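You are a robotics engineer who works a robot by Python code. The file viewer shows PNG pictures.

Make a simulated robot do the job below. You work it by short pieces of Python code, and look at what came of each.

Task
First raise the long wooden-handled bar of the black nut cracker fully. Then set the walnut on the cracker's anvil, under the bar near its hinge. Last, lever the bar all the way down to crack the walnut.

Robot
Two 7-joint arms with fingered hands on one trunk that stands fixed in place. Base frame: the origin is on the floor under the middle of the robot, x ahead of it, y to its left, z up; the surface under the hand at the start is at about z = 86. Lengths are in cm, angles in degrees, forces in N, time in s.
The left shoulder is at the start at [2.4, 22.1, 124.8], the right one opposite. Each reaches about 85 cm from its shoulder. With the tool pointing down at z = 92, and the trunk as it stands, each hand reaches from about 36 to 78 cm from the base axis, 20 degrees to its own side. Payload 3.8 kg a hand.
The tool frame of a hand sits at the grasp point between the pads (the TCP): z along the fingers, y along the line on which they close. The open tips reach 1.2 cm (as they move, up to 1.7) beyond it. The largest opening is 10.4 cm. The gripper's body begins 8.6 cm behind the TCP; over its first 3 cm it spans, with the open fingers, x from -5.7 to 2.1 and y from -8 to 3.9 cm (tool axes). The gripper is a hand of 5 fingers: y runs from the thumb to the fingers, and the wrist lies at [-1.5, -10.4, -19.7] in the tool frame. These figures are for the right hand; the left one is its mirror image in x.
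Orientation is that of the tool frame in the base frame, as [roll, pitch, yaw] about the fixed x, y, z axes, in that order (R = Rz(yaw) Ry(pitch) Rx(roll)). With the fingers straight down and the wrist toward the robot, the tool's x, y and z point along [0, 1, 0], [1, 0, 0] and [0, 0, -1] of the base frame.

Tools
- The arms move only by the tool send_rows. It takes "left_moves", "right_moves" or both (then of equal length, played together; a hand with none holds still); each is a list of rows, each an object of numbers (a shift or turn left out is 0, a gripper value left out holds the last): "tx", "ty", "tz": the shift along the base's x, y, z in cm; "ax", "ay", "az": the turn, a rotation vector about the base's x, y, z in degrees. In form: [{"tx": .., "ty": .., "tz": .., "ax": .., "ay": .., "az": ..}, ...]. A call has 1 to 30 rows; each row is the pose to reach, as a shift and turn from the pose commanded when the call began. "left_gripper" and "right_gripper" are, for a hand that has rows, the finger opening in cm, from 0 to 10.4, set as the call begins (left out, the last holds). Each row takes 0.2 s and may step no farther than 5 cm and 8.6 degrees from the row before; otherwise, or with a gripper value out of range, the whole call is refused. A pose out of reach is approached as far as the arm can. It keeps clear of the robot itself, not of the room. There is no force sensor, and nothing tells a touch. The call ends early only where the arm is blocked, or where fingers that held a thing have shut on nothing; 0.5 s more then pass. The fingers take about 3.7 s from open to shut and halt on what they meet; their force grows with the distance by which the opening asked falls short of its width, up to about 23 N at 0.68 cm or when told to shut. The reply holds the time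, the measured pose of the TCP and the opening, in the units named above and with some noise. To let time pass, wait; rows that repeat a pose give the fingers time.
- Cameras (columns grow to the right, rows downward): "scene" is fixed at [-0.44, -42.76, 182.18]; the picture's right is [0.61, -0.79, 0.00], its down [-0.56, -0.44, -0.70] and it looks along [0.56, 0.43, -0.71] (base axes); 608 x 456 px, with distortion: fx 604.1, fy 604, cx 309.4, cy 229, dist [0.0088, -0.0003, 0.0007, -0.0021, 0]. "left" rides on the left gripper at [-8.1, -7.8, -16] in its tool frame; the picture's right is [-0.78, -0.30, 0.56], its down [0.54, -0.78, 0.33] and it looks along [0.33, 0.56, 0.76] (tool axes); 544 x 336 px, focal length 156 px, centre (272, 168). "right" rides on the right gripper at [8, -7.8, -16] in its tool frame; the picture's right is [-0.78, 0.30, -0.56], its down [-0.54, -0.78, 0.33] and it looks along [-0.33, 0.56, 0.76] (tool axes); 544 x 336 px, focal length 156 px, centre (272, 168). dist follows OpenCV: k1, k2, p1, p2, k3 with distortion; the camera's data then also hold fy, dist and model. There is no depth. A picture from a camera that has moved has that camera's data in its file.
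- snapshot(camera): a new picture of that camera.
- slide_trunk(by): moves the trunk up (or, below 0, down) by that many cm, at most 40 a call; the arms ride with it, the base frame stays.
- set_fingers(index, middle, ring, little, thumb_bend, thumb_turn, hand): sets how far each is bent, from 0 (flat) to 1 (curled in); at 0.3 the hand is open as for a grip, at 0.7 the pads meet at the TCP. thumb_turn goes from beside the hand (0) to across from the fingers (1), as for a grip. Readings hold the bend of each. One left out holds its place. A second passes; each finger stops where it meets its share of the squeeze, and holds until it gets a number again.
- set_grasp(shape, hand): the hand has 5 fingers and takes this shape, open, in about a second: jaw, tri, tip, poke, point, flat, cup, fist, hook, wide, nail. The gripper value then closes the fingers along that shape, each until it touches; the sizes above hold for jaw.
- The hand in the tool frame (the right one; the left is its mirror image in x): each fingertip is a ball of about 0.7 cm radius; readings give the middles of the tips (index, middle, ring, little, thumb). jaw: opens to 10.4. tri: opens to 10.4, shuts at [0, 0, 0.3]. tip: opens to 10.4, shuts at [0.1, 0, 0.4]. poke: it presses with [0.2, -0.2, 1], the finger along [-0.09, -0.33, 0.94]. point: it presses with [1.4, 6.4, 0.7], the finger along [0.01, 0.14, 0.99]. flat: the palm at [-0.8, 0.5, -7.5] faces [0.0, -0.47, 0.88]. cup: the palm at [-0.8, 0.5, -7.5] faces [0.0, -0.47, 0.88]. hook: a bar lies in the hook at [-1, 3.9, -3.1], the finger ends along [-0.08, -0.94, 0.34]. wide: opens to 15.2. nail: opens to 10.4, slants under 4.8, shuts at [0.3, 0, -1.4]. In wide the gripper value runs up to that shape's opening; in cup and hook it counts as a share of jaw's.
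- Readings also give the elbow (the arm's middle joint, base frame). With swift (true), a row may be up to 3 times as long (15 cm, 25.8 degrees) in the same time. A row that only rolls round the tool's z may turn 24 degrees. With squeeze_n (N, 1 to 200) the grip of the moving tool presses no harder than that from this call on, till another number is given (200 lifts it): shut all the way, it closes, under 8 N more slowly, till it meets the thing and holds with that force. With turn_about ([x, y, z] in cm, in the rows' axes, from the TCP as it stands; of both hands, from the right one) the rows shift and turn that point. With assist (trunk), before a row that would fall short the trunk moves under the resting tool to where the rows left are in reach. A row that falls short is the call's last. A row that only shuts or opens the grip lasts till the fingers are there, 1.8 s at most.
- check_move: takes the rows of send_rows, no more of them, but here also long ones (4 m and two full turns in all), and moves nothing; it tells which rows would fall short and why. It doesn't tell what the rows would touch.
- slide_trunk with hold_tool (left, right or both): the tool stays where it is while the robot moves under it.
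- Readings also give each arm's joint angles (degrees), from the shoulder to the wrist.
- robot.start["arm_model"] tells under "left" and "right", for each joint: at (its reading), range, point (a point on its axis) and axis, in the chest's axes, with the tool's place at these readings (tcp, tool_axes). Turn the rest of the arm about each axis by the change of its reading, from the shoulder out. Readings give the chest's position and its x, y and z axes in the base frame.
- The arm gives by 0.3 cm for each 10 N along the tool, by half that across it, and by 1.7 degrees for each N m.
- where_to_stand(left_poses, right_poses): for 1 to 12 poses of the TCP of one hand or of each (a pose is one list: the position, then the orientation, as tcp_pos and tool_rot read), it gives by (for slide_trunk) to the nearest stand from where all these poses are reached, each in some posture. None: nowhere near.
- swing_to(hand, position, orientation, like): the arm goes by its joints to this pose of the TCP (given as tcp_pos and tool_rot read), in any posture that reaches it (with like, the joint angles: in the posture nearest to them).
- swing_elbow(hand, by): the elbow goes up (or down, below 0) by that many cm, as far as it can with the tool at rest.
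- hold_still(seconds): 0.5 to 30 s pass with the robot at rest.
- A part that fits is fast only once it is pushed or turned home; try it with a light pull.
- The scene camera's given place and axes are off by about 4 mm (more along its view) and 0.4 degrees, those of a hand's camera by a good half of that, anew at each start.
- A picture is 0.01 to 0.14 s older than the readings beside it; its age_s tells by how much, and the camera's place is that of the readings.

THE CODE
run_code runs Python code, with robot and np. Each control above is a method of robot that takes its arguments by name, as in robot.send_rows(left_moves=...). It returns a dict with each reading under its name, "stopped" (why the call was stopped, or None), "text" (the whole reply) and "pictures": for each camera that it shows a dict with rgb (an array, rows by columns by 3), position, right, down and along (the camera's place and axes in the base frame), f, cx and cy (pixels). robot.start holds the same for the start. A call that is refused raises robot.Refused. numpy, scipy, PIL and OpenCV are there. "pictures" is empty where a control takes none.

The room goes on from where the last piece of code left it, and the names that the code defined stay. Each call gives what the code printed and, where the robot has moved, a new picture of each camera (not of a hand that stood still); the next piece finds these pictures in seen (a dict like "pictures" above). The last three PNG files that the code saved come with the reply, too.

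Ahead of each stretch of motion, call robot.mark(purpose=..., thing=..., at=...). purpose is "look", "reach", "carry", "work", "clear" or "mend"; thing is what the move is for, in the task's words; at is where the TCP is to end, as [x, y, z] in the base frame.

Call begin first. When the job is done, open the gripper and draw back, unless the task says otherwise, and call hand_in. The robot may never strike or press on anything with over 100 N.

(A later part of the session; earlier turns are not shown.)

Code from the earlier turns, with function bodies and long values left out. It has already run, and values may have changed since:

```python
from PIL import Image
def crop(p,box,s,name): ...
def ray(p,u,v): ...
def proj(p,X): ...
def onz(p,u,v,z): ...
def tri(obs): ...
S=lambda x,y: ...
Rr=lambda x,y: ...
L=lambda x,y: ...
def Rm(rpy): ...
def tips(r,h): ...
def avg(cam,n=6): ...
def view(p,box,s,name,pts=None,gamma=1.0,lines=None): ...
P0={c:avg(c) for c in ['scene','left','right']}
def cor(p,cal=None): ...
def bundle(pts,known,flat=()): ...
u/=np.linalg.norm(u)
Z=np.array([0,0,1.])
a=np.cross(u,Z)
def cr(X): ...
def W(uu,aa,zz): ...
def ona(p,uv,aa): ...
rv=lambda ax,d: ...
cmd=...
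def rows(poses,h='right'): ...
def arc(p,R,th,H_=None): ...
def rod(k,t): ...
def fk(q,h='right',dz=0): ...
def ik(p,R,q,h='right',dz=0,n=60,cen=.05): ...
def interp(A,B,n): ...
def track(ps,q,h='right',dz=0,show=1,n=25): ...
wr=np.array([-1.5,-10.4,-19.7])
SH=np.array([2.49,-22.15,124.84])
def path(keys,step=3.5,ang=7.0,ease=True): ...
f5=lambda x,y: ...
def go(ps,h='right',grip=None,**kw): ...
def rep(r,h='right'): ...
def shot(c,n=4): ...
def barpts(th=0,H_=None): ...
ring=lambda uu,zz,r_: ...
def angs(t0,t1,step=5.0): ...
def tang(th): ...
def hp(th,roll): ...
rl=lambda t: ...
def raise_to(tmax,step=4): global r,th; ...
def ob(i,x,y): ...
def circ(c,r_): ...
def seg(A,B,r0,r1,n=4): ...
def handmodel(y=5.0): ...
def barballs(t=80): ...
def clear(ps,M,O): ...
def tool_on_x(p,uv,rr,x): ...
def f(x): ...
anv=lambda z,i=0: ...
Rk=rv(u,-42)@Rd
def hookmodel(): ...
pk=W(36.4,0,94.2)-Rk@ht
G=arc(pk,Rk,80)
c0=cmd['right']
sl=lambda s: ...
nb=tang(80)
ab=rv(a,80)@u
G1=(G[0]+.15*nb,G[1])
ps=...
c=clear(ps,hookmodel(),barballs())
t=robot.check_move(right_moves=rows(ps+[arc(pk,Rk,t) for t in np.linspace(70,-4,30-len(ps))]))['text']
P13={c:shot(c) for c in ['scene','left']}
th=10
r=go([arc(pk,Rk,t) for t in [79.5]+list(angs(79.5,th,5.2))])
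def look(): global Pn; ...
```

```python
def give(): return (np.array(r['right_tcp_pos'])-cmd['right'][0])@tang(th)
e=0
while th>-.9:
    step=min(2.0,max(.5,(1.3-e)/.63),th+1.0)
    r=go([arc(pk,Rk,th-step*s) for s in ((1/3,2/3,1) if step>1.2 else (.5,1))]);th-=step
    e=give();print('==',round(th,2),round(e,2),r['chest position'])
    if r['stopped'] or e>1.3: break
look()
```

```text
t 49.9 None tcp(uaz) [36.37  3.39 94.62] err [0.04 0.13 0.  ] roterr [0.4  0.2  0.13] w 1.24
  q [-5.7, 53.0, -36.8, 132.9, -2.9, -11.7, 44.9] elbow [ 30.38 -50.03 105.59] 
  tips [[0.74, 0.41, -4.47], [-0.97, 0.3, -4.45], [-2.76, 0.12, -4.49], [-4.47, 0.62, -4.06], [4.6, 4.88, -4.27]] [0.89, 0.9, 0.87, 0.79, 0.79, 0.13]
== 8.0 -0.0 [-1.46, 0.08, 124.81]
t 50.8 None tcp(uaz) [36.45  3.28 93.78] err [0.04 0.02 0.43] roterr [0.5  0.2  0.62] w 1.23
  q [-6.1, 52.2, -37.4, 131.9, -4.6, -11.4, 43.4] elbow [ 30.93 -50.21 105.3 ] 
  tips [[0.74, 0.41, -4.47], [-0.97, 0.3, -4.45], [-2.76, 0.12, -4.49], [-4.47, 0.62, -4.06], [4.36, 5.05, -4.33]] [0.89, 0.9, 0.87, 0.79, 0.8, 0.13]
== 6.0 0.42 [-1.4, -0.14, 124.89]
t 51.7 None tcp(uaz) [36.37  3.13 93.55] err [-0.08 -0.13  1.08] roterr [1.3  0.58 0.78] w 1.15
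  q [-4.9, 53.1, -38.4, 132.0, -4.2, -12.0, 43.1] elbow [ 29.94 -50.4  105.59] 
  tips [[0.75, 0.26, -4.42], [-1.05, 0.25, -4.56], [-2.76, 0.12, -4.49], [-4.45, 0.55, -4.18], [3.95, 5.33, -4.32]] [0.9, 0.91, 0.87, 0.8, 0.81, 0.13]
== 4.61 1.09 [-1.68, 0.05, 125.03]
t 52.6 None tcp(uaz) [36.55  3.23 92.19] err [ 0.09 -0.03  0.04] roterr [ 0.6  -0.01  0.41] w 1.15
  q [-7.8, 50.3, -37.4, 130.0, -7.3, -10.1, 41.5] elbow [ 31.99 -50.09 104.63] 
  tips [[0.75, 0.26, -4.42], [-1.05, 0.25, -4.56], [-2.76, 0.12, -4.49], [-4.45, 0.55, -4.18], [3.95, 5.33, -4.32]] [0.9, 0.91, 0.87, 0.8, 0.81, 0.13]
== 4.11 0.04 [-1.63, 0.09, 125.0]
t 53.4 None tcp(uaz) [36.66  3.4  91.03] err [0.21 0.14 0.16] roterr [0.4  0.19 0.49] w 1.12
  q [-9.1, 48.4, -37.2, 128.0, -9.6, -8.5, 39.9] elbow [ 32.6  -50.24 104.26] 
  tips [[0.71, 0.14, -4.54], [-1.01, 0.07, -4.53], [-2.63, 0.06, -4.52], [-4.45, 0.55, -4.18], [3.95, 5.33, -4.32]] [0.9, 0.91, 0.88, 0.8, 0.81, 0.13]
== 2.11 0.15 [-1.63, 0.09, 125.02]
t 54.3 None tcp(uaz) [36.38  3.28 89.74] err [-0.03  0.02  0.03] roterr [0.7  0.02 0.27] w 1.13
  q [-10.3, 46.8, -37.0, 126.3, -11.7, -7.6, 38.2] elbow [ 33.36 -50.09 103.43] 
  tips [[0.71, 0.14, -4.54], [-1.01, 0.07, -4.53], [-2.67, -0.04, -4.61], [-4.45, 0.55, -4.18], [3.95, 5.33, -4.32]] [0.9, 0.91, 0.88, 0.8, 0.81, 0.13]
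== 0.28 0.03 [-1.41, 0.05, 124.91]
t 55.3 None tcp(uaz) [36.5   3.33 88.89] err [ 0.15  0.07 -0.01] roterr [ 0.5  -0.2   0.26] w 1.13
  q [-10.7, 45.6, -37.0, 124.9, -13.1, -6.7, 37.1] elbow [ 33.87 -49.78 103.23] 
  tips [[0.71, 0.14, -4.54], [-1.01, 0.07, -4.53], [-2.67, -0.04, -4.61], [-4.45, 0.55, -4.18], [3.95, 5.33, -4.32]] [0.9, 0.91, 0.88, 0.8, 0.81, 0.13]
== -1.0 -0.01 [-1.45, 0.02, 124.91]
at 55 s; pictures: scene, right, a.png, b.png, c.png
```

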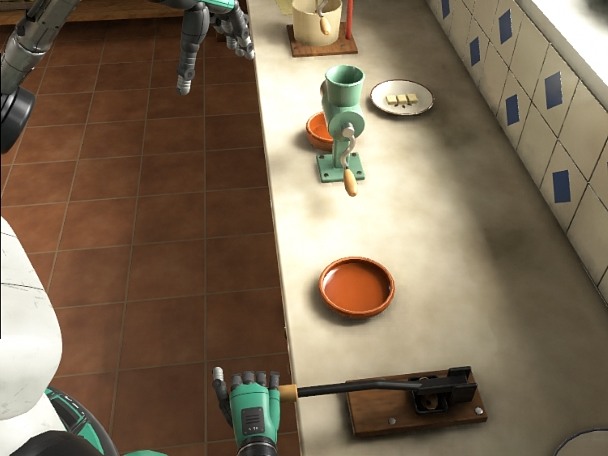

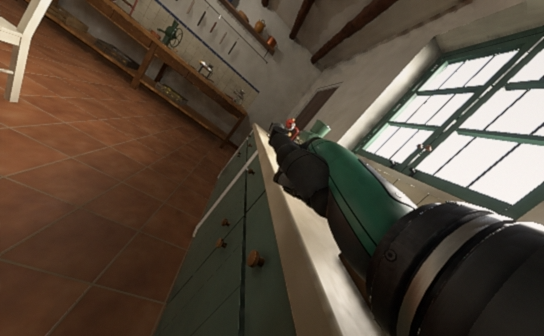

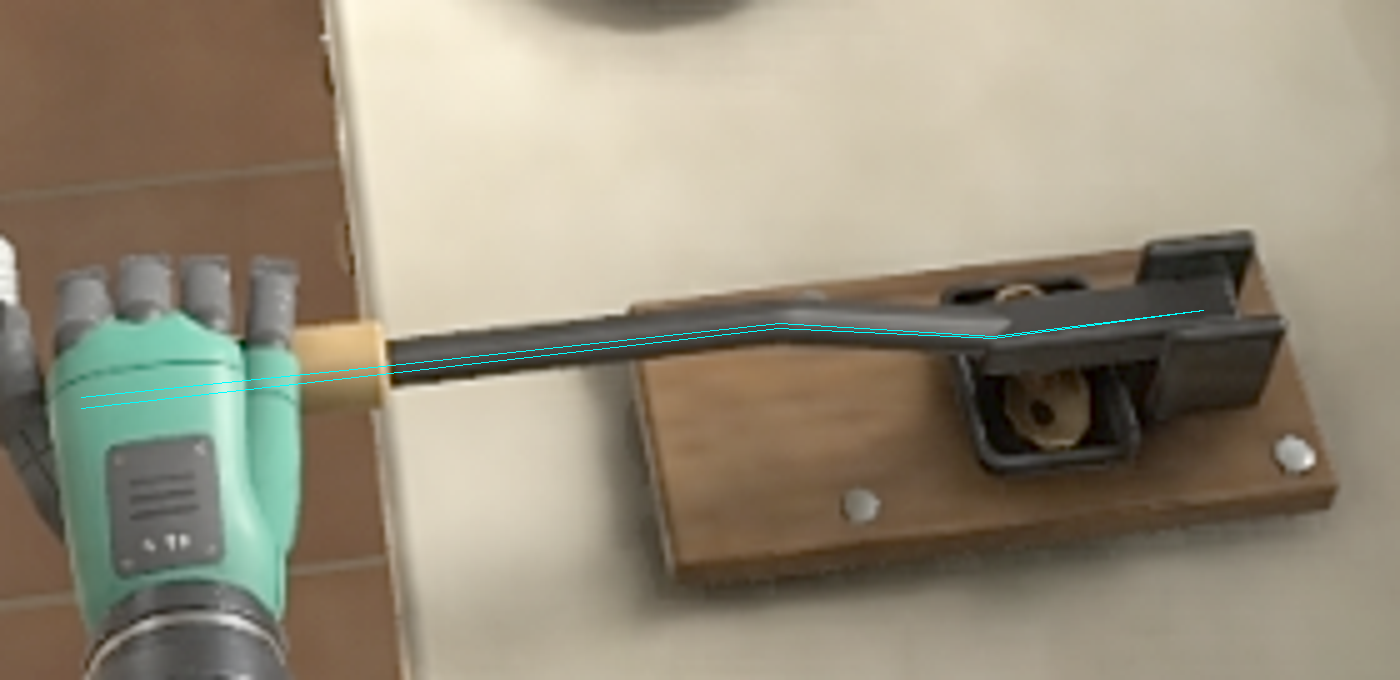

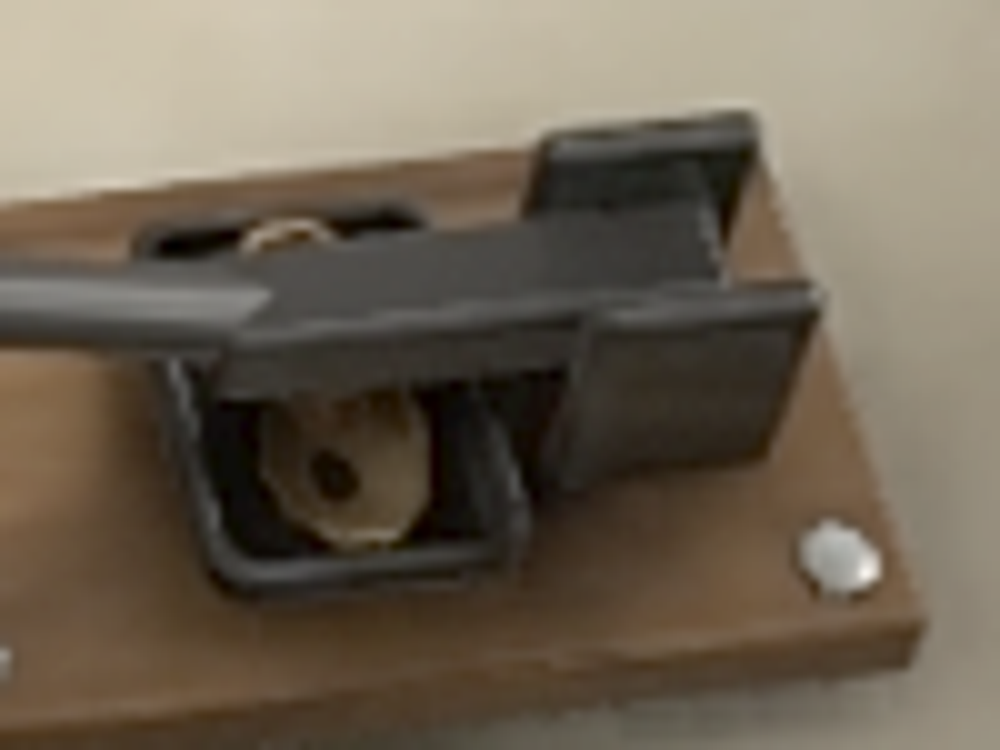

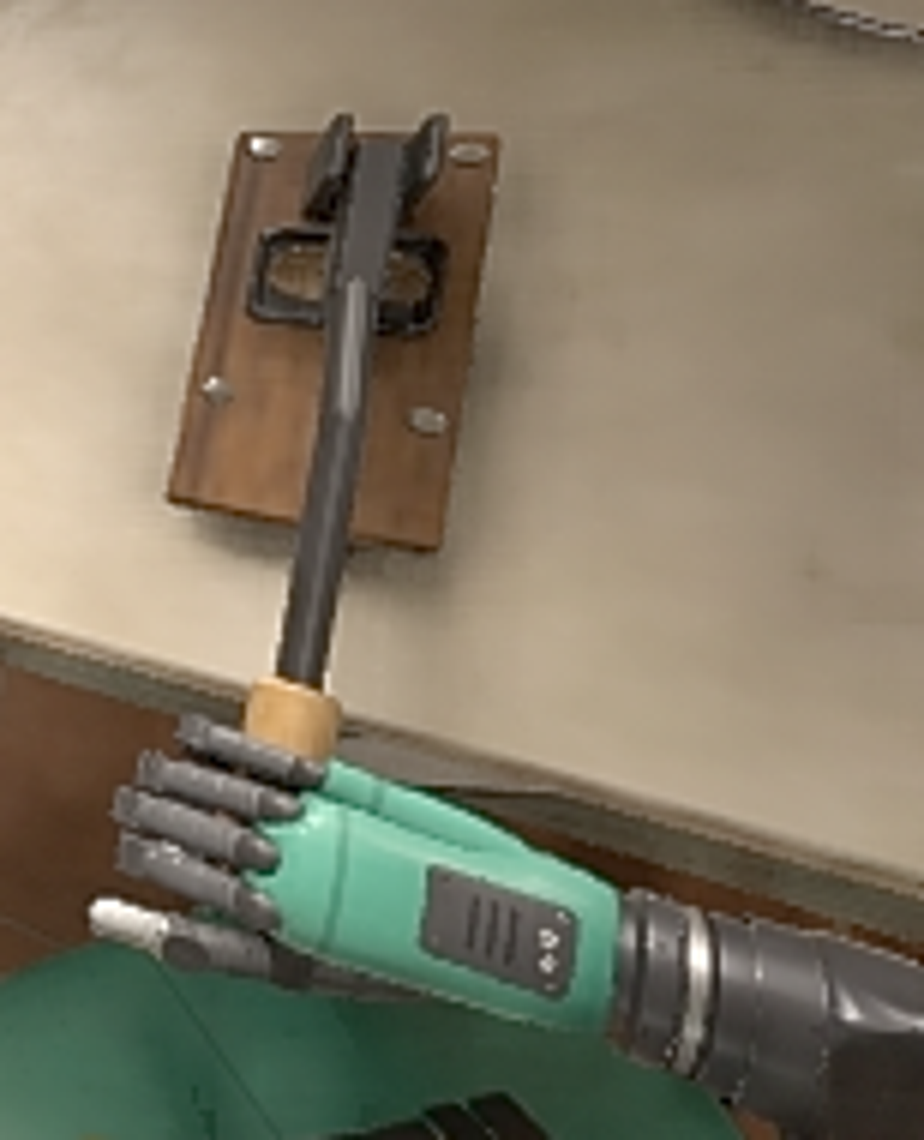

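```python
while th>-3.5:
    r=go([arc(pk,Rk,th-.6),arc(pk,Rk,th-1.2)]);th-=1.2
    e=give();print('==',round(th,2),round(e,2))
    if r['stopped'] or e>.25: break
Pn={c:shot(c) for c in ['scene']}
A_=view(P0['scene'],(270,365,430,420),8,None,None,.7);B_=view(Pn['scene'],(270,365,430,420),8,None,None,.7)
Image.fromarray(np.vstack([A_,B_])).save('a.png')
def barrow(p):
    g=p['rgb'][378:404,304:325].mean((1,2));w=np.clip(np.percentile(g,80)*.85-g,0,None);return 378+(w*np.arange(len(g))).sum()/w.sum()
print(barrow(P0['scene']),barrow(Pn['scene']))
```

```text
t 56.0 None tcp(uaz) [36.38  3.36 88.13] err [ 0.08  0.1  -0.01] roterr [ 0.3  -0.1   0.16] w 1.13
  q [-11.8, 44.1, -36.5, 123.5, -14.6, -5.5, 35.9] elbow [ 34.94 -50.04 102.69] 
  tips [[0.71, 0.14, -4.54], [-1.01, 0.07, -4.53], [-2.67, -0.04, -4.61], [-4.45, 0.55, -4.18], [3.95, 5.33, -4.32]] [0.9, 0.91, 0.88, 0.8, 0.81, 0.13]
== -2.2 -0.0
t 56.9 None tcp(uaz) [36.36  3.3  87.45] err [0.14 0.04 0.07] roterr [ 0.3  -0.2   0.25] w 1.13
  q [-12.0, 43.3, -36.5, 122.1, -15.6, -4.4, 34.9] elbow [ 35.29 -49.7  102.54] 
  tips [[0.71, 0.14, -4.54], [-1.01, 0.07, -4.53], [-2.72, -0.19, -4.63], [-4.45, 0.55, -4.18], [3.95, 5.33, -4.32]] [0.9, 0.91, 0.88, 0.8, 0.81, 0.13]
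== -3.4 0.08
t 57.6 None tcp(uaz) [36.31  3.35 86.51] err [ 0.2   0.09 -0.11] roterr [ 0.7  -0.2   0.41] w 1.13
  q [-12.3, 42.5, -36.5, 121.0, -16.6, -3.9, 34.0] elbow [ 35.03 -49.67 102.31] 
  tips [[0.71, 0.14, -4.54], [-1.01, 0.07, -4.53], [-2.72, -0.19, -4.63], [-4.45, 0.55, -4.18], [3.95, 5.33, -4.32]] [0.9, 0.91, 0.88, 0.8, 0.81, 0.13]
== -4.6 -0.09
391.01686195764705 395.5935857717268
at 58 s; pictures: scene, right, a.png
```

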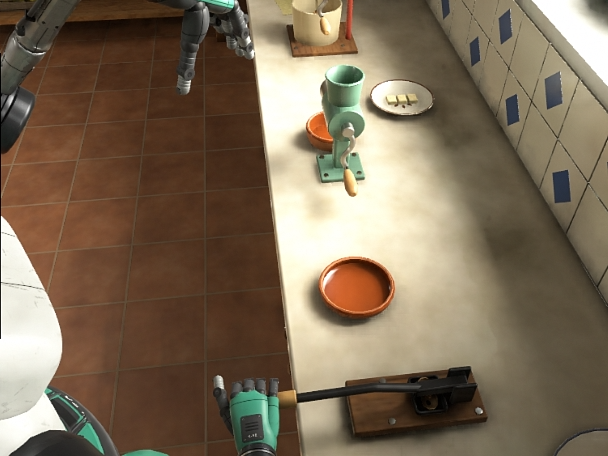

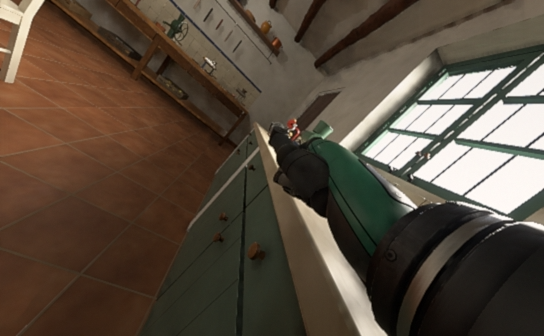

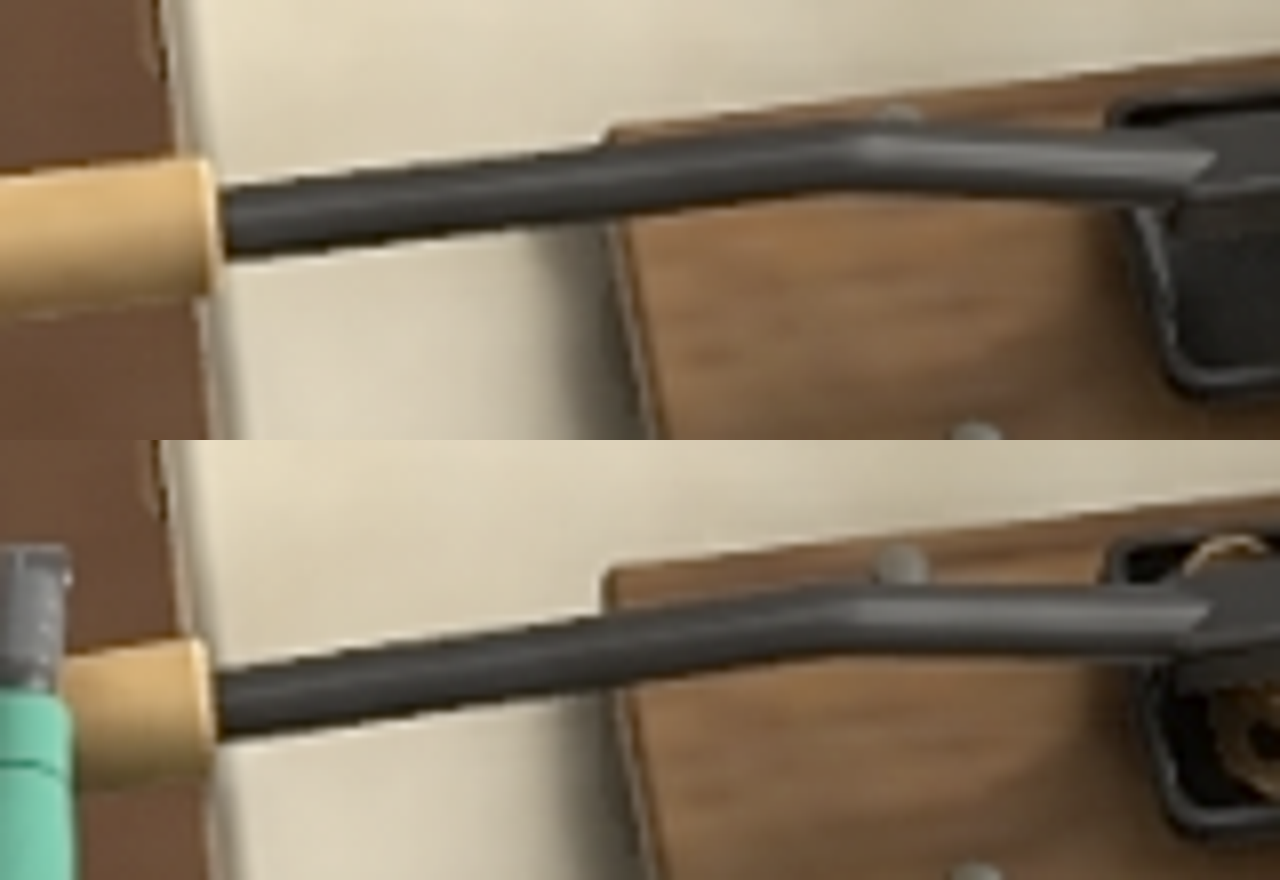

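```python
robot.mark(purpose='work',thing='lever the bar all the way down',at=arc(pk,Rk,-8)[0].tolist())
while th>-9.5:
    r=go([arc(pk,Rk,th-.7),arc(pk,Rk,th-1.4)]);th-=1.4
    e=give();print('==',round(th,2),round(e,2))
    if r['stopped'] or e>.25: break
look()
```

```text
t 58.3 None tcp(uaz) [36.2   3.2  85.68] err [ 0.22 -0.06 -0.06] roterr [ 0.6  -0.    0.31] w 1.13
  q [-13.1, 41.1, -36.0, 119.4, -18.0, -2.6, 32.8] elbow [ 35.87 -49.39 102.04] 
  tips [[0.71, 0.14, -4.54], [-1.01, 0.07, -4.53], [-2.71, -0.01, -4.71], [-4.45, 0.55, -4.18], [3.95, 5.33, -4.32]] [0.9, 0.91, 0.88, 0.8, 0.81, 0.13]
== -6.0 -0.04
t 59.2 None tcp(uaz) [35.92  3.3  84.9 ] err [0.09 0.04 0.04] roterr [ 0.69 -0.2   0.28] w 1.13
  q [-13.5, 40.0, -35.7, 117.8, -19.2, -1.6, 31.5] elbow [ 36.52 -49.36 101.43] 
  tips [[0.71, 0.14, -4.54], [-1.01, 0.07, -4.53], [-2.71, -0.01, -4.71], [-4.45, 0.55, -4.18], [4.04, 5.21, -4.36]] [0.9, 0.91, 0.88, 0.8, 0.82, 0.13]
== -7.4 0.05
t 59.8 None tcp(uaz) [35.63  3.36 84.19] err [-0.02  0.1   0.2 ] roterr [0.4  0.1  0.31] w 1.12
  q [-13.8, 38.7, -35.3, 116.4, -20.2, -0.6, 30.5] elbow [ 36.83 -49.38 101.33] 
  tips [[0.71, 0.14, -4.54], [-1.01, 0.07, -4.53], [-2.68, -0.11, -4.64], [-4.45, 0.55, -4.18], [3.86, 5.31, -4.35]] [0.9, 0.91, 0.88, 0.8, 0.83, 0.13]
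== -8.8 0.2
t 60.6 None tcp(uaz) [35.84  3.3  84.34] err [0.38 0.04 1.22] roterr [0.69 0.7  0.35] w 1.11
  q [-13.4, 39.0, -35.6, 116.3, -20.4, -0.8, 30.3] elbow [ 36.75 -49.28 101.38] 
  tips [[0.71, 0.15, -4.55], [-1.01, 0.07, -4.53], [-2.68, -0.11, -4.64], [-4.45, 0.55, -4.18], [3.86, 5.31, -4.35]] [0.9, 0.91, 0.88, 0.8, 0.82, 0.13]
== -10.2 1.27
at 61 s; pictures: scene, right, a.png, b.png, c.png
```

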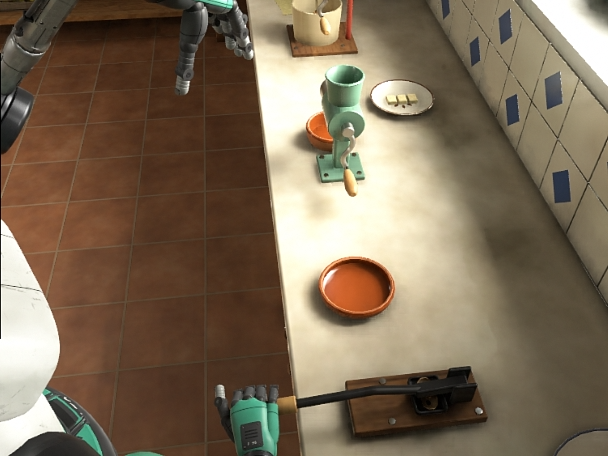

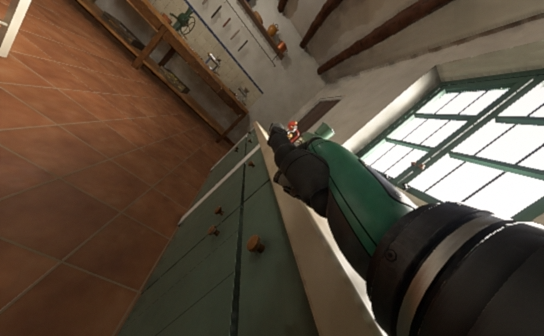

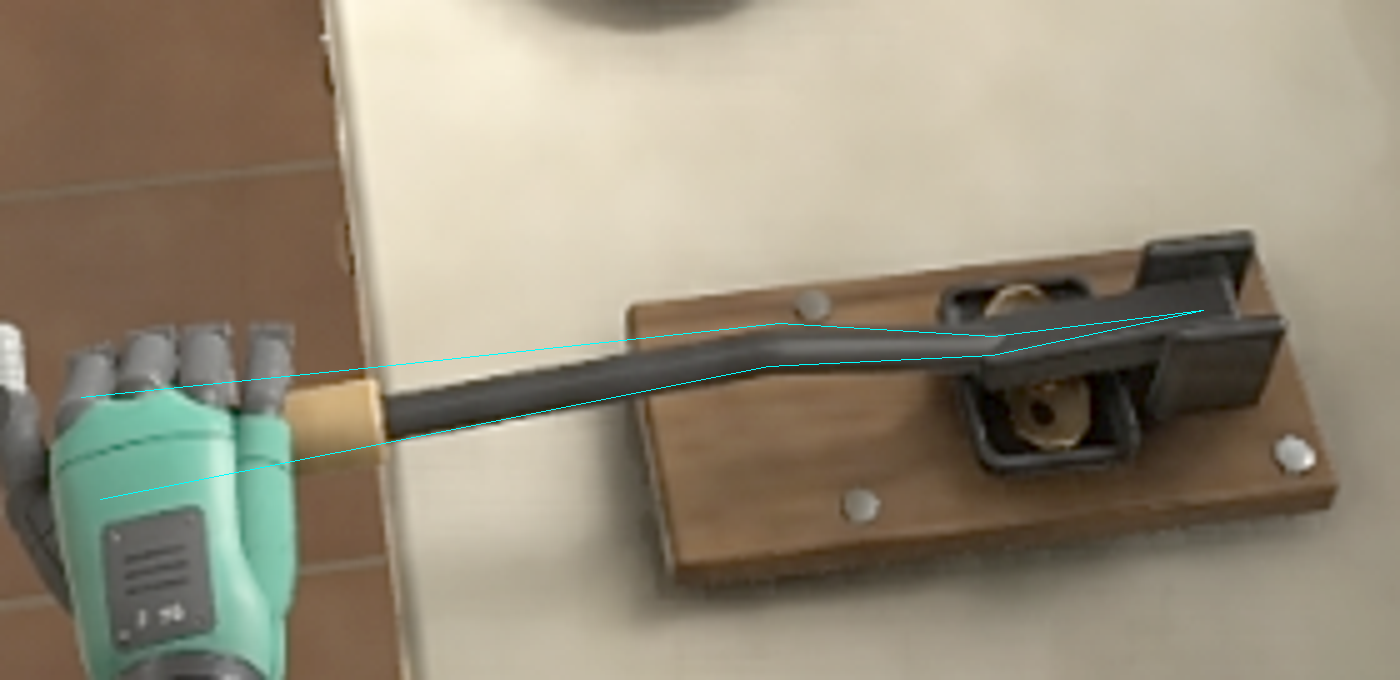

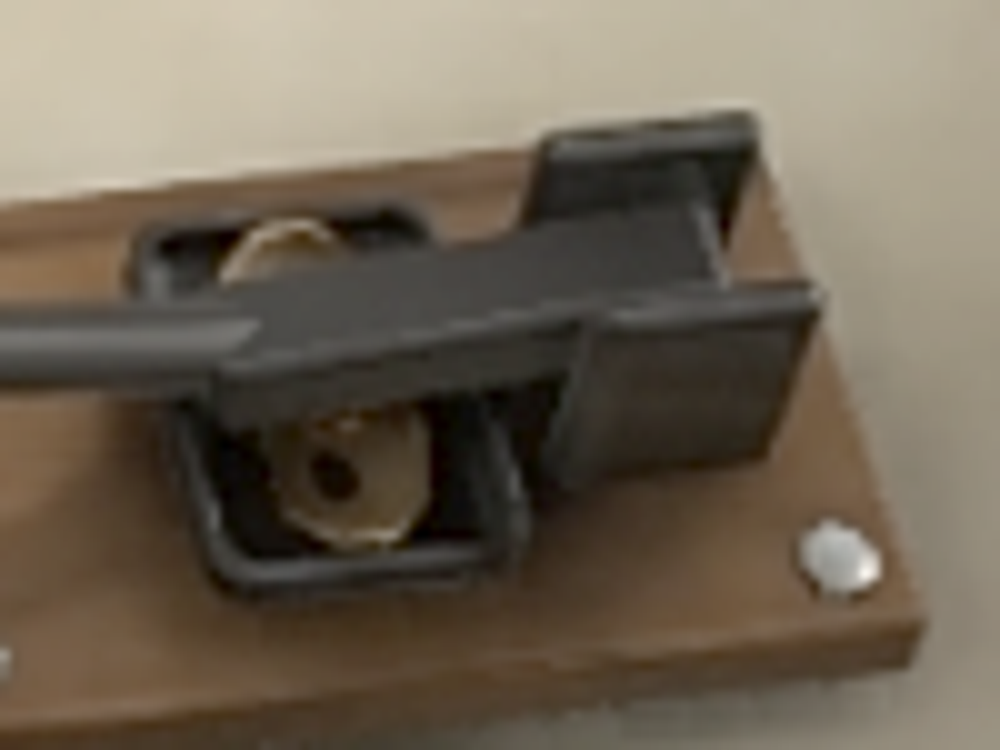

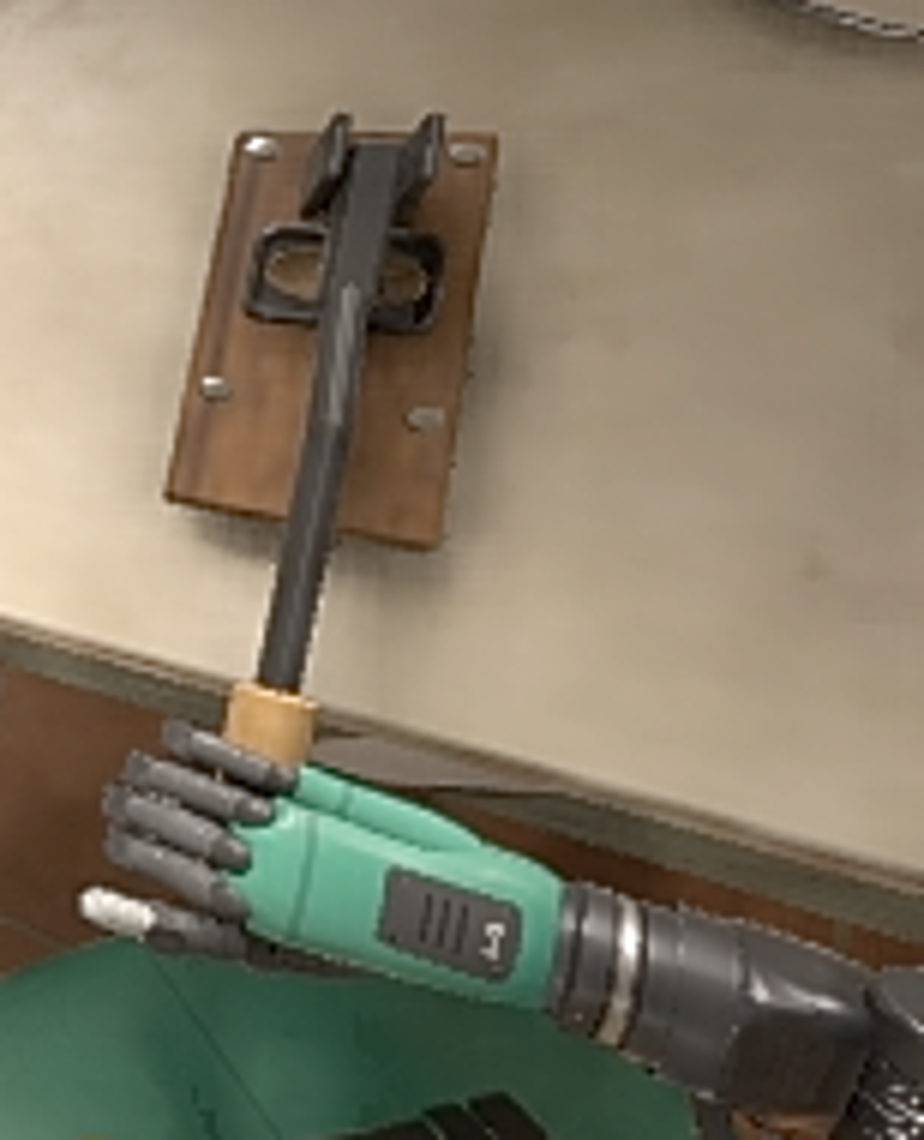

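```python
x,Rx,ax,pt=fk(r['right_joint angles']);print('wrist',cr(pt[5]),'housing ends',cr([pt[5]+6.5*ax[5],pt[5]-6.5*ax[5]]))
def barrow(p):
    g=p['rgb'][378:414,304:325].mean((1,2));w=np.clip(np.percentile(g,80)*.8-g,0,None);return 378+(w*np.arange(len(g))).sum()/w.sum()
low=barrow(Pn['scene']);print(barrow(P0['scene']),low)
relp=arc(pk,Rk,-8.7)
robot.mark(purpose='clear',thing='wooden handle of the lowered bar',at=(relp[0]+13*Z+4*a-4*u).tolist())
r=go(interp(cmd['right'],relp,6),grip=10.4)
print(barrow(shot('scene')))
```

```text
wrist [ 35.21 -17.55  92.4 ] housing ends [[ 30.21 -16.84  96.5 ]
 [ 40.21 -18.25  88.31]]
391.01782377550046 400.5218741701597
t 62.0 None tcp(uaz) [35.81  3.34 84.35] err [0.14 0.08 0.3 ] roterr [ 0.4  -0.    0.11] w 4.01
  q [-14.1, 38.7, -35.2, 116.6, -20.1, -0.7, 30.3] elbow [ 37.37 -49.4  101.31] 
  tips [[0.83, 3.29, -1.65], [-0.97, 3.72, -0.99], [-2.82, 3.13, -1.5], [-4.71, 2.18, -3.02], [4.93, 4.86, -4.02]] [0.59, 0.53, 0.58, 0.68, 0.74, 0.13]
400.5127358442982
at 62 s; pictures: scene, right
```

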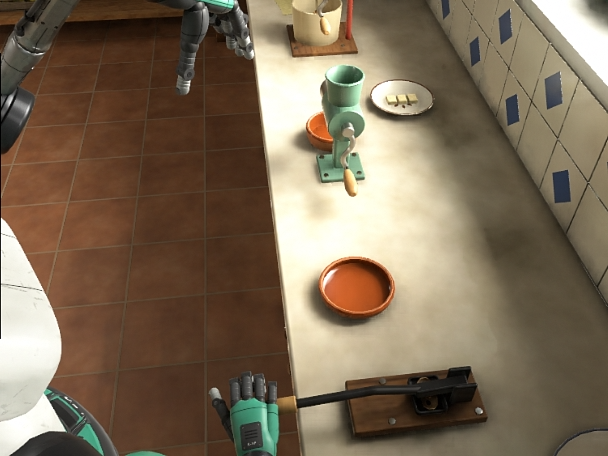

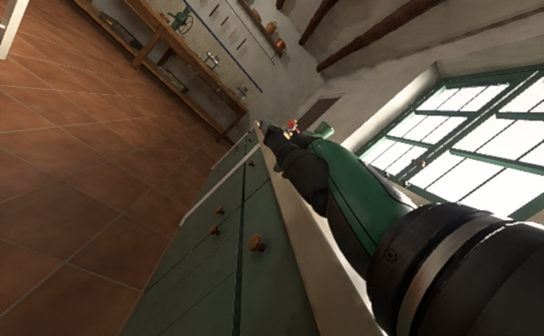

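```python
p0,R0=cmd['right']
ps=[(p0+d,R0) for d in [.9*Z+.3*a,2*Z+1.4*a,3.8*Z+2.4*a,6.5*Z+3.1*a-.5*u,10*Z+3.6*a-2*u,13.3*Z+4*a-4*u,16*Z+4.3*a-6*u,17*Z+4.4*a-6.8*u]]
print(clear(ps,hookmodel(),barballs(-7)))
t=robot.check_move(right_moves=rows(ps))['text'];print(t)
if t.startswith('every'):
    robot.mark(purpose='clear',thing='wooden handle of the lowered bar',at=ps[-1][0].tolist())
    r=go(ps)
    th=-7;look();print(low,barrow(Pn['scene']))
    Image.fromarray(np.hstack([P0['scene']['rgb'],Pn['scene']['rgb']])).save('c.png')
```

```text
[-0.64 -0.37  1.21  3.74  7.03 10.1  12.28 13.11]
every row is in reach
right fingertips at the last pose, as now bent (base frame): [[43.7, -2.6, 104.4], [45.5, -3.3, 104.5], [46.3, -5.1, 104.7], [46.3, -7.7, 105.4], [40.2, 0.3, 106.6]]
t 64.1 None tcp(uaz) [ 28.82   7.37 101.16] err [-0.05 -0.29  0.11] roterr [ 0.2  -0.1   0.04] w 4.01
  q [20.6, 59.4, -45.4, 131.5, 7.1, -19.3, 37.5] elbow [ 23.68 -46.17 109.55] 
  tips [[0.83, 3.29, -1.65], [-0.97, 3.72, -0.99], [-2.82, 3.13, -1.5], [-4.71, 2.18, -3.02], [4.92, 4.84, -4.19]] [0.59, 0.53, 0.58, 0.68, 0.77, 0.13]
400.5218741701597 397.78433179723504
at 64 s; pictures: scene, right, a.png, b.png, c.png
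```

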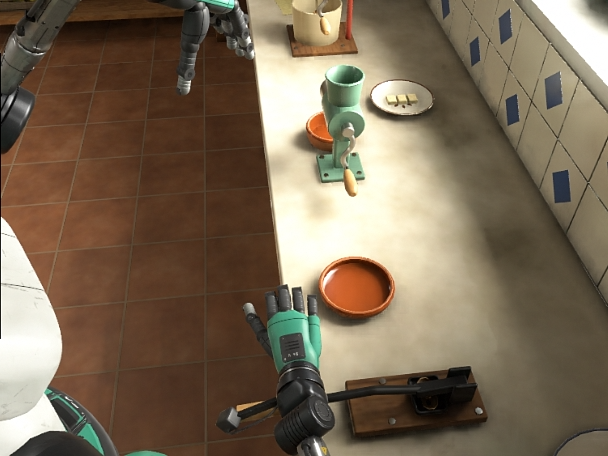

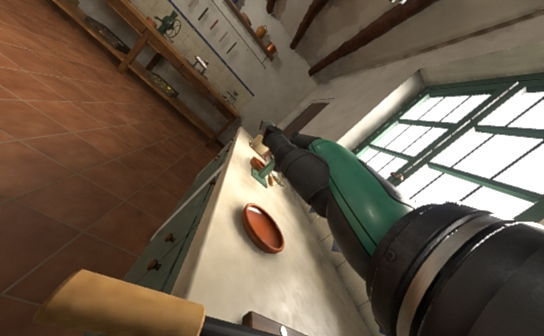

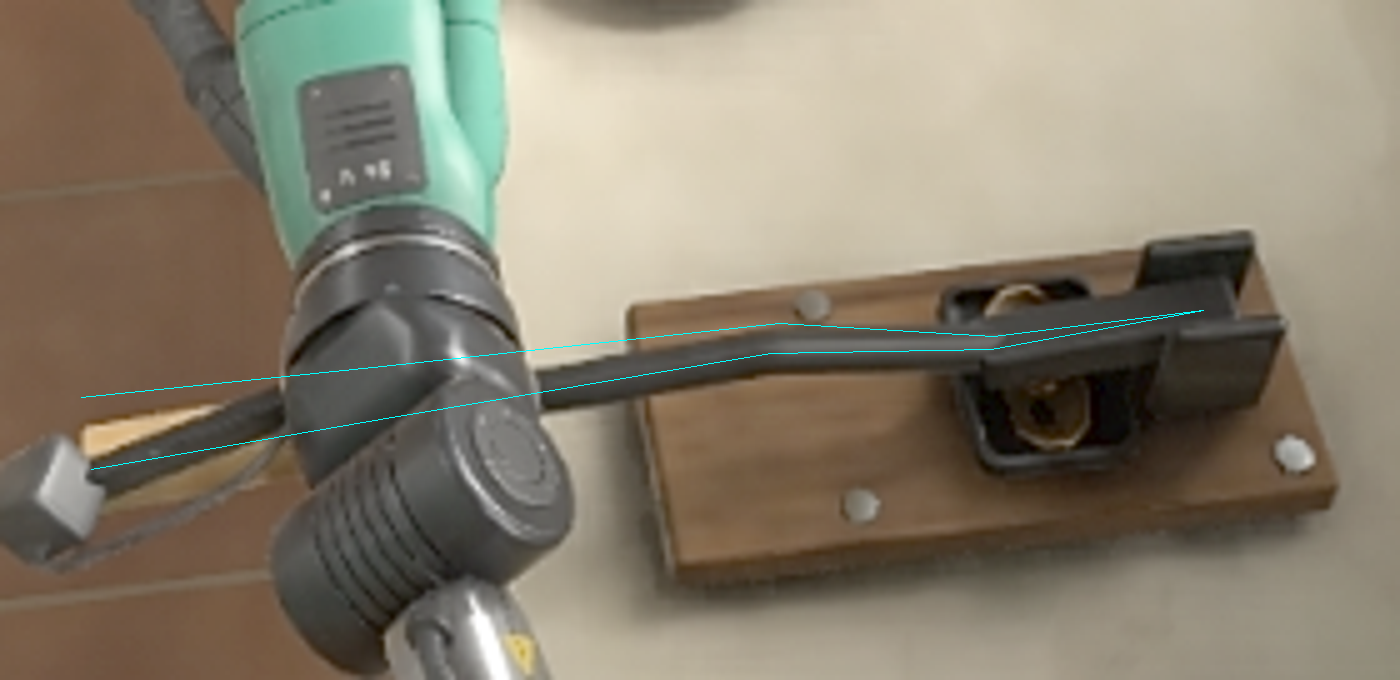

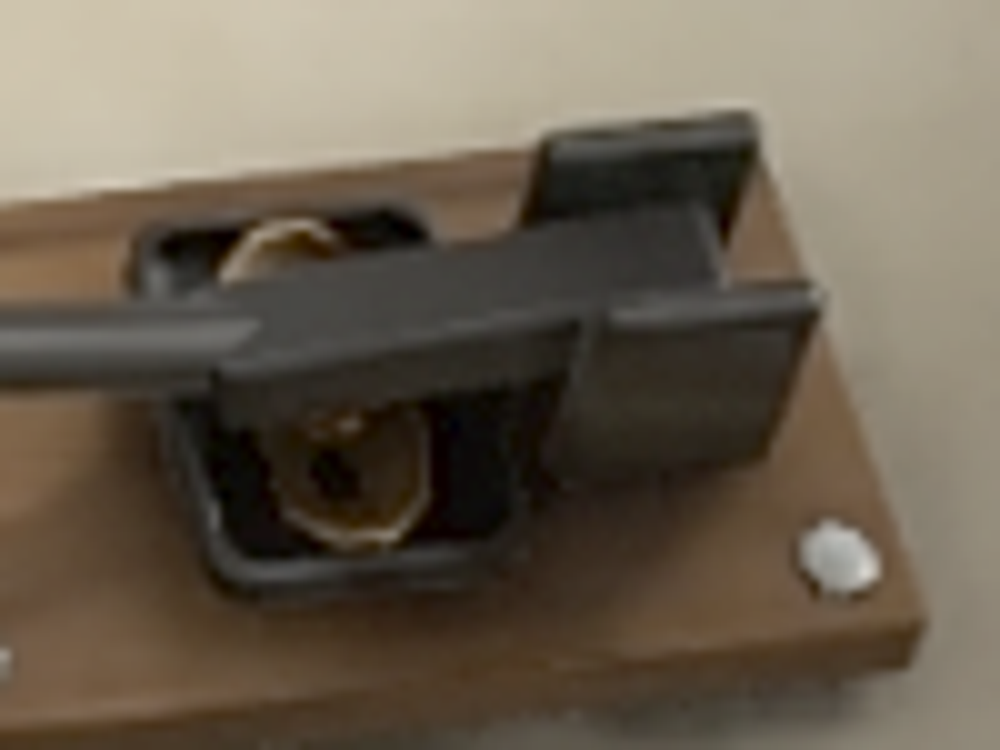

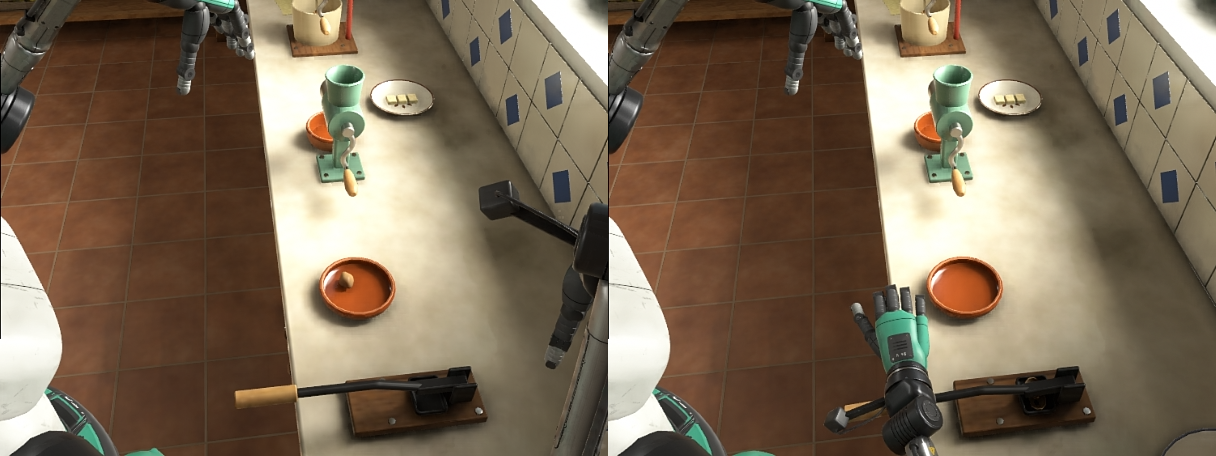

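Request:
hand_in()

```text
Handed in.
```

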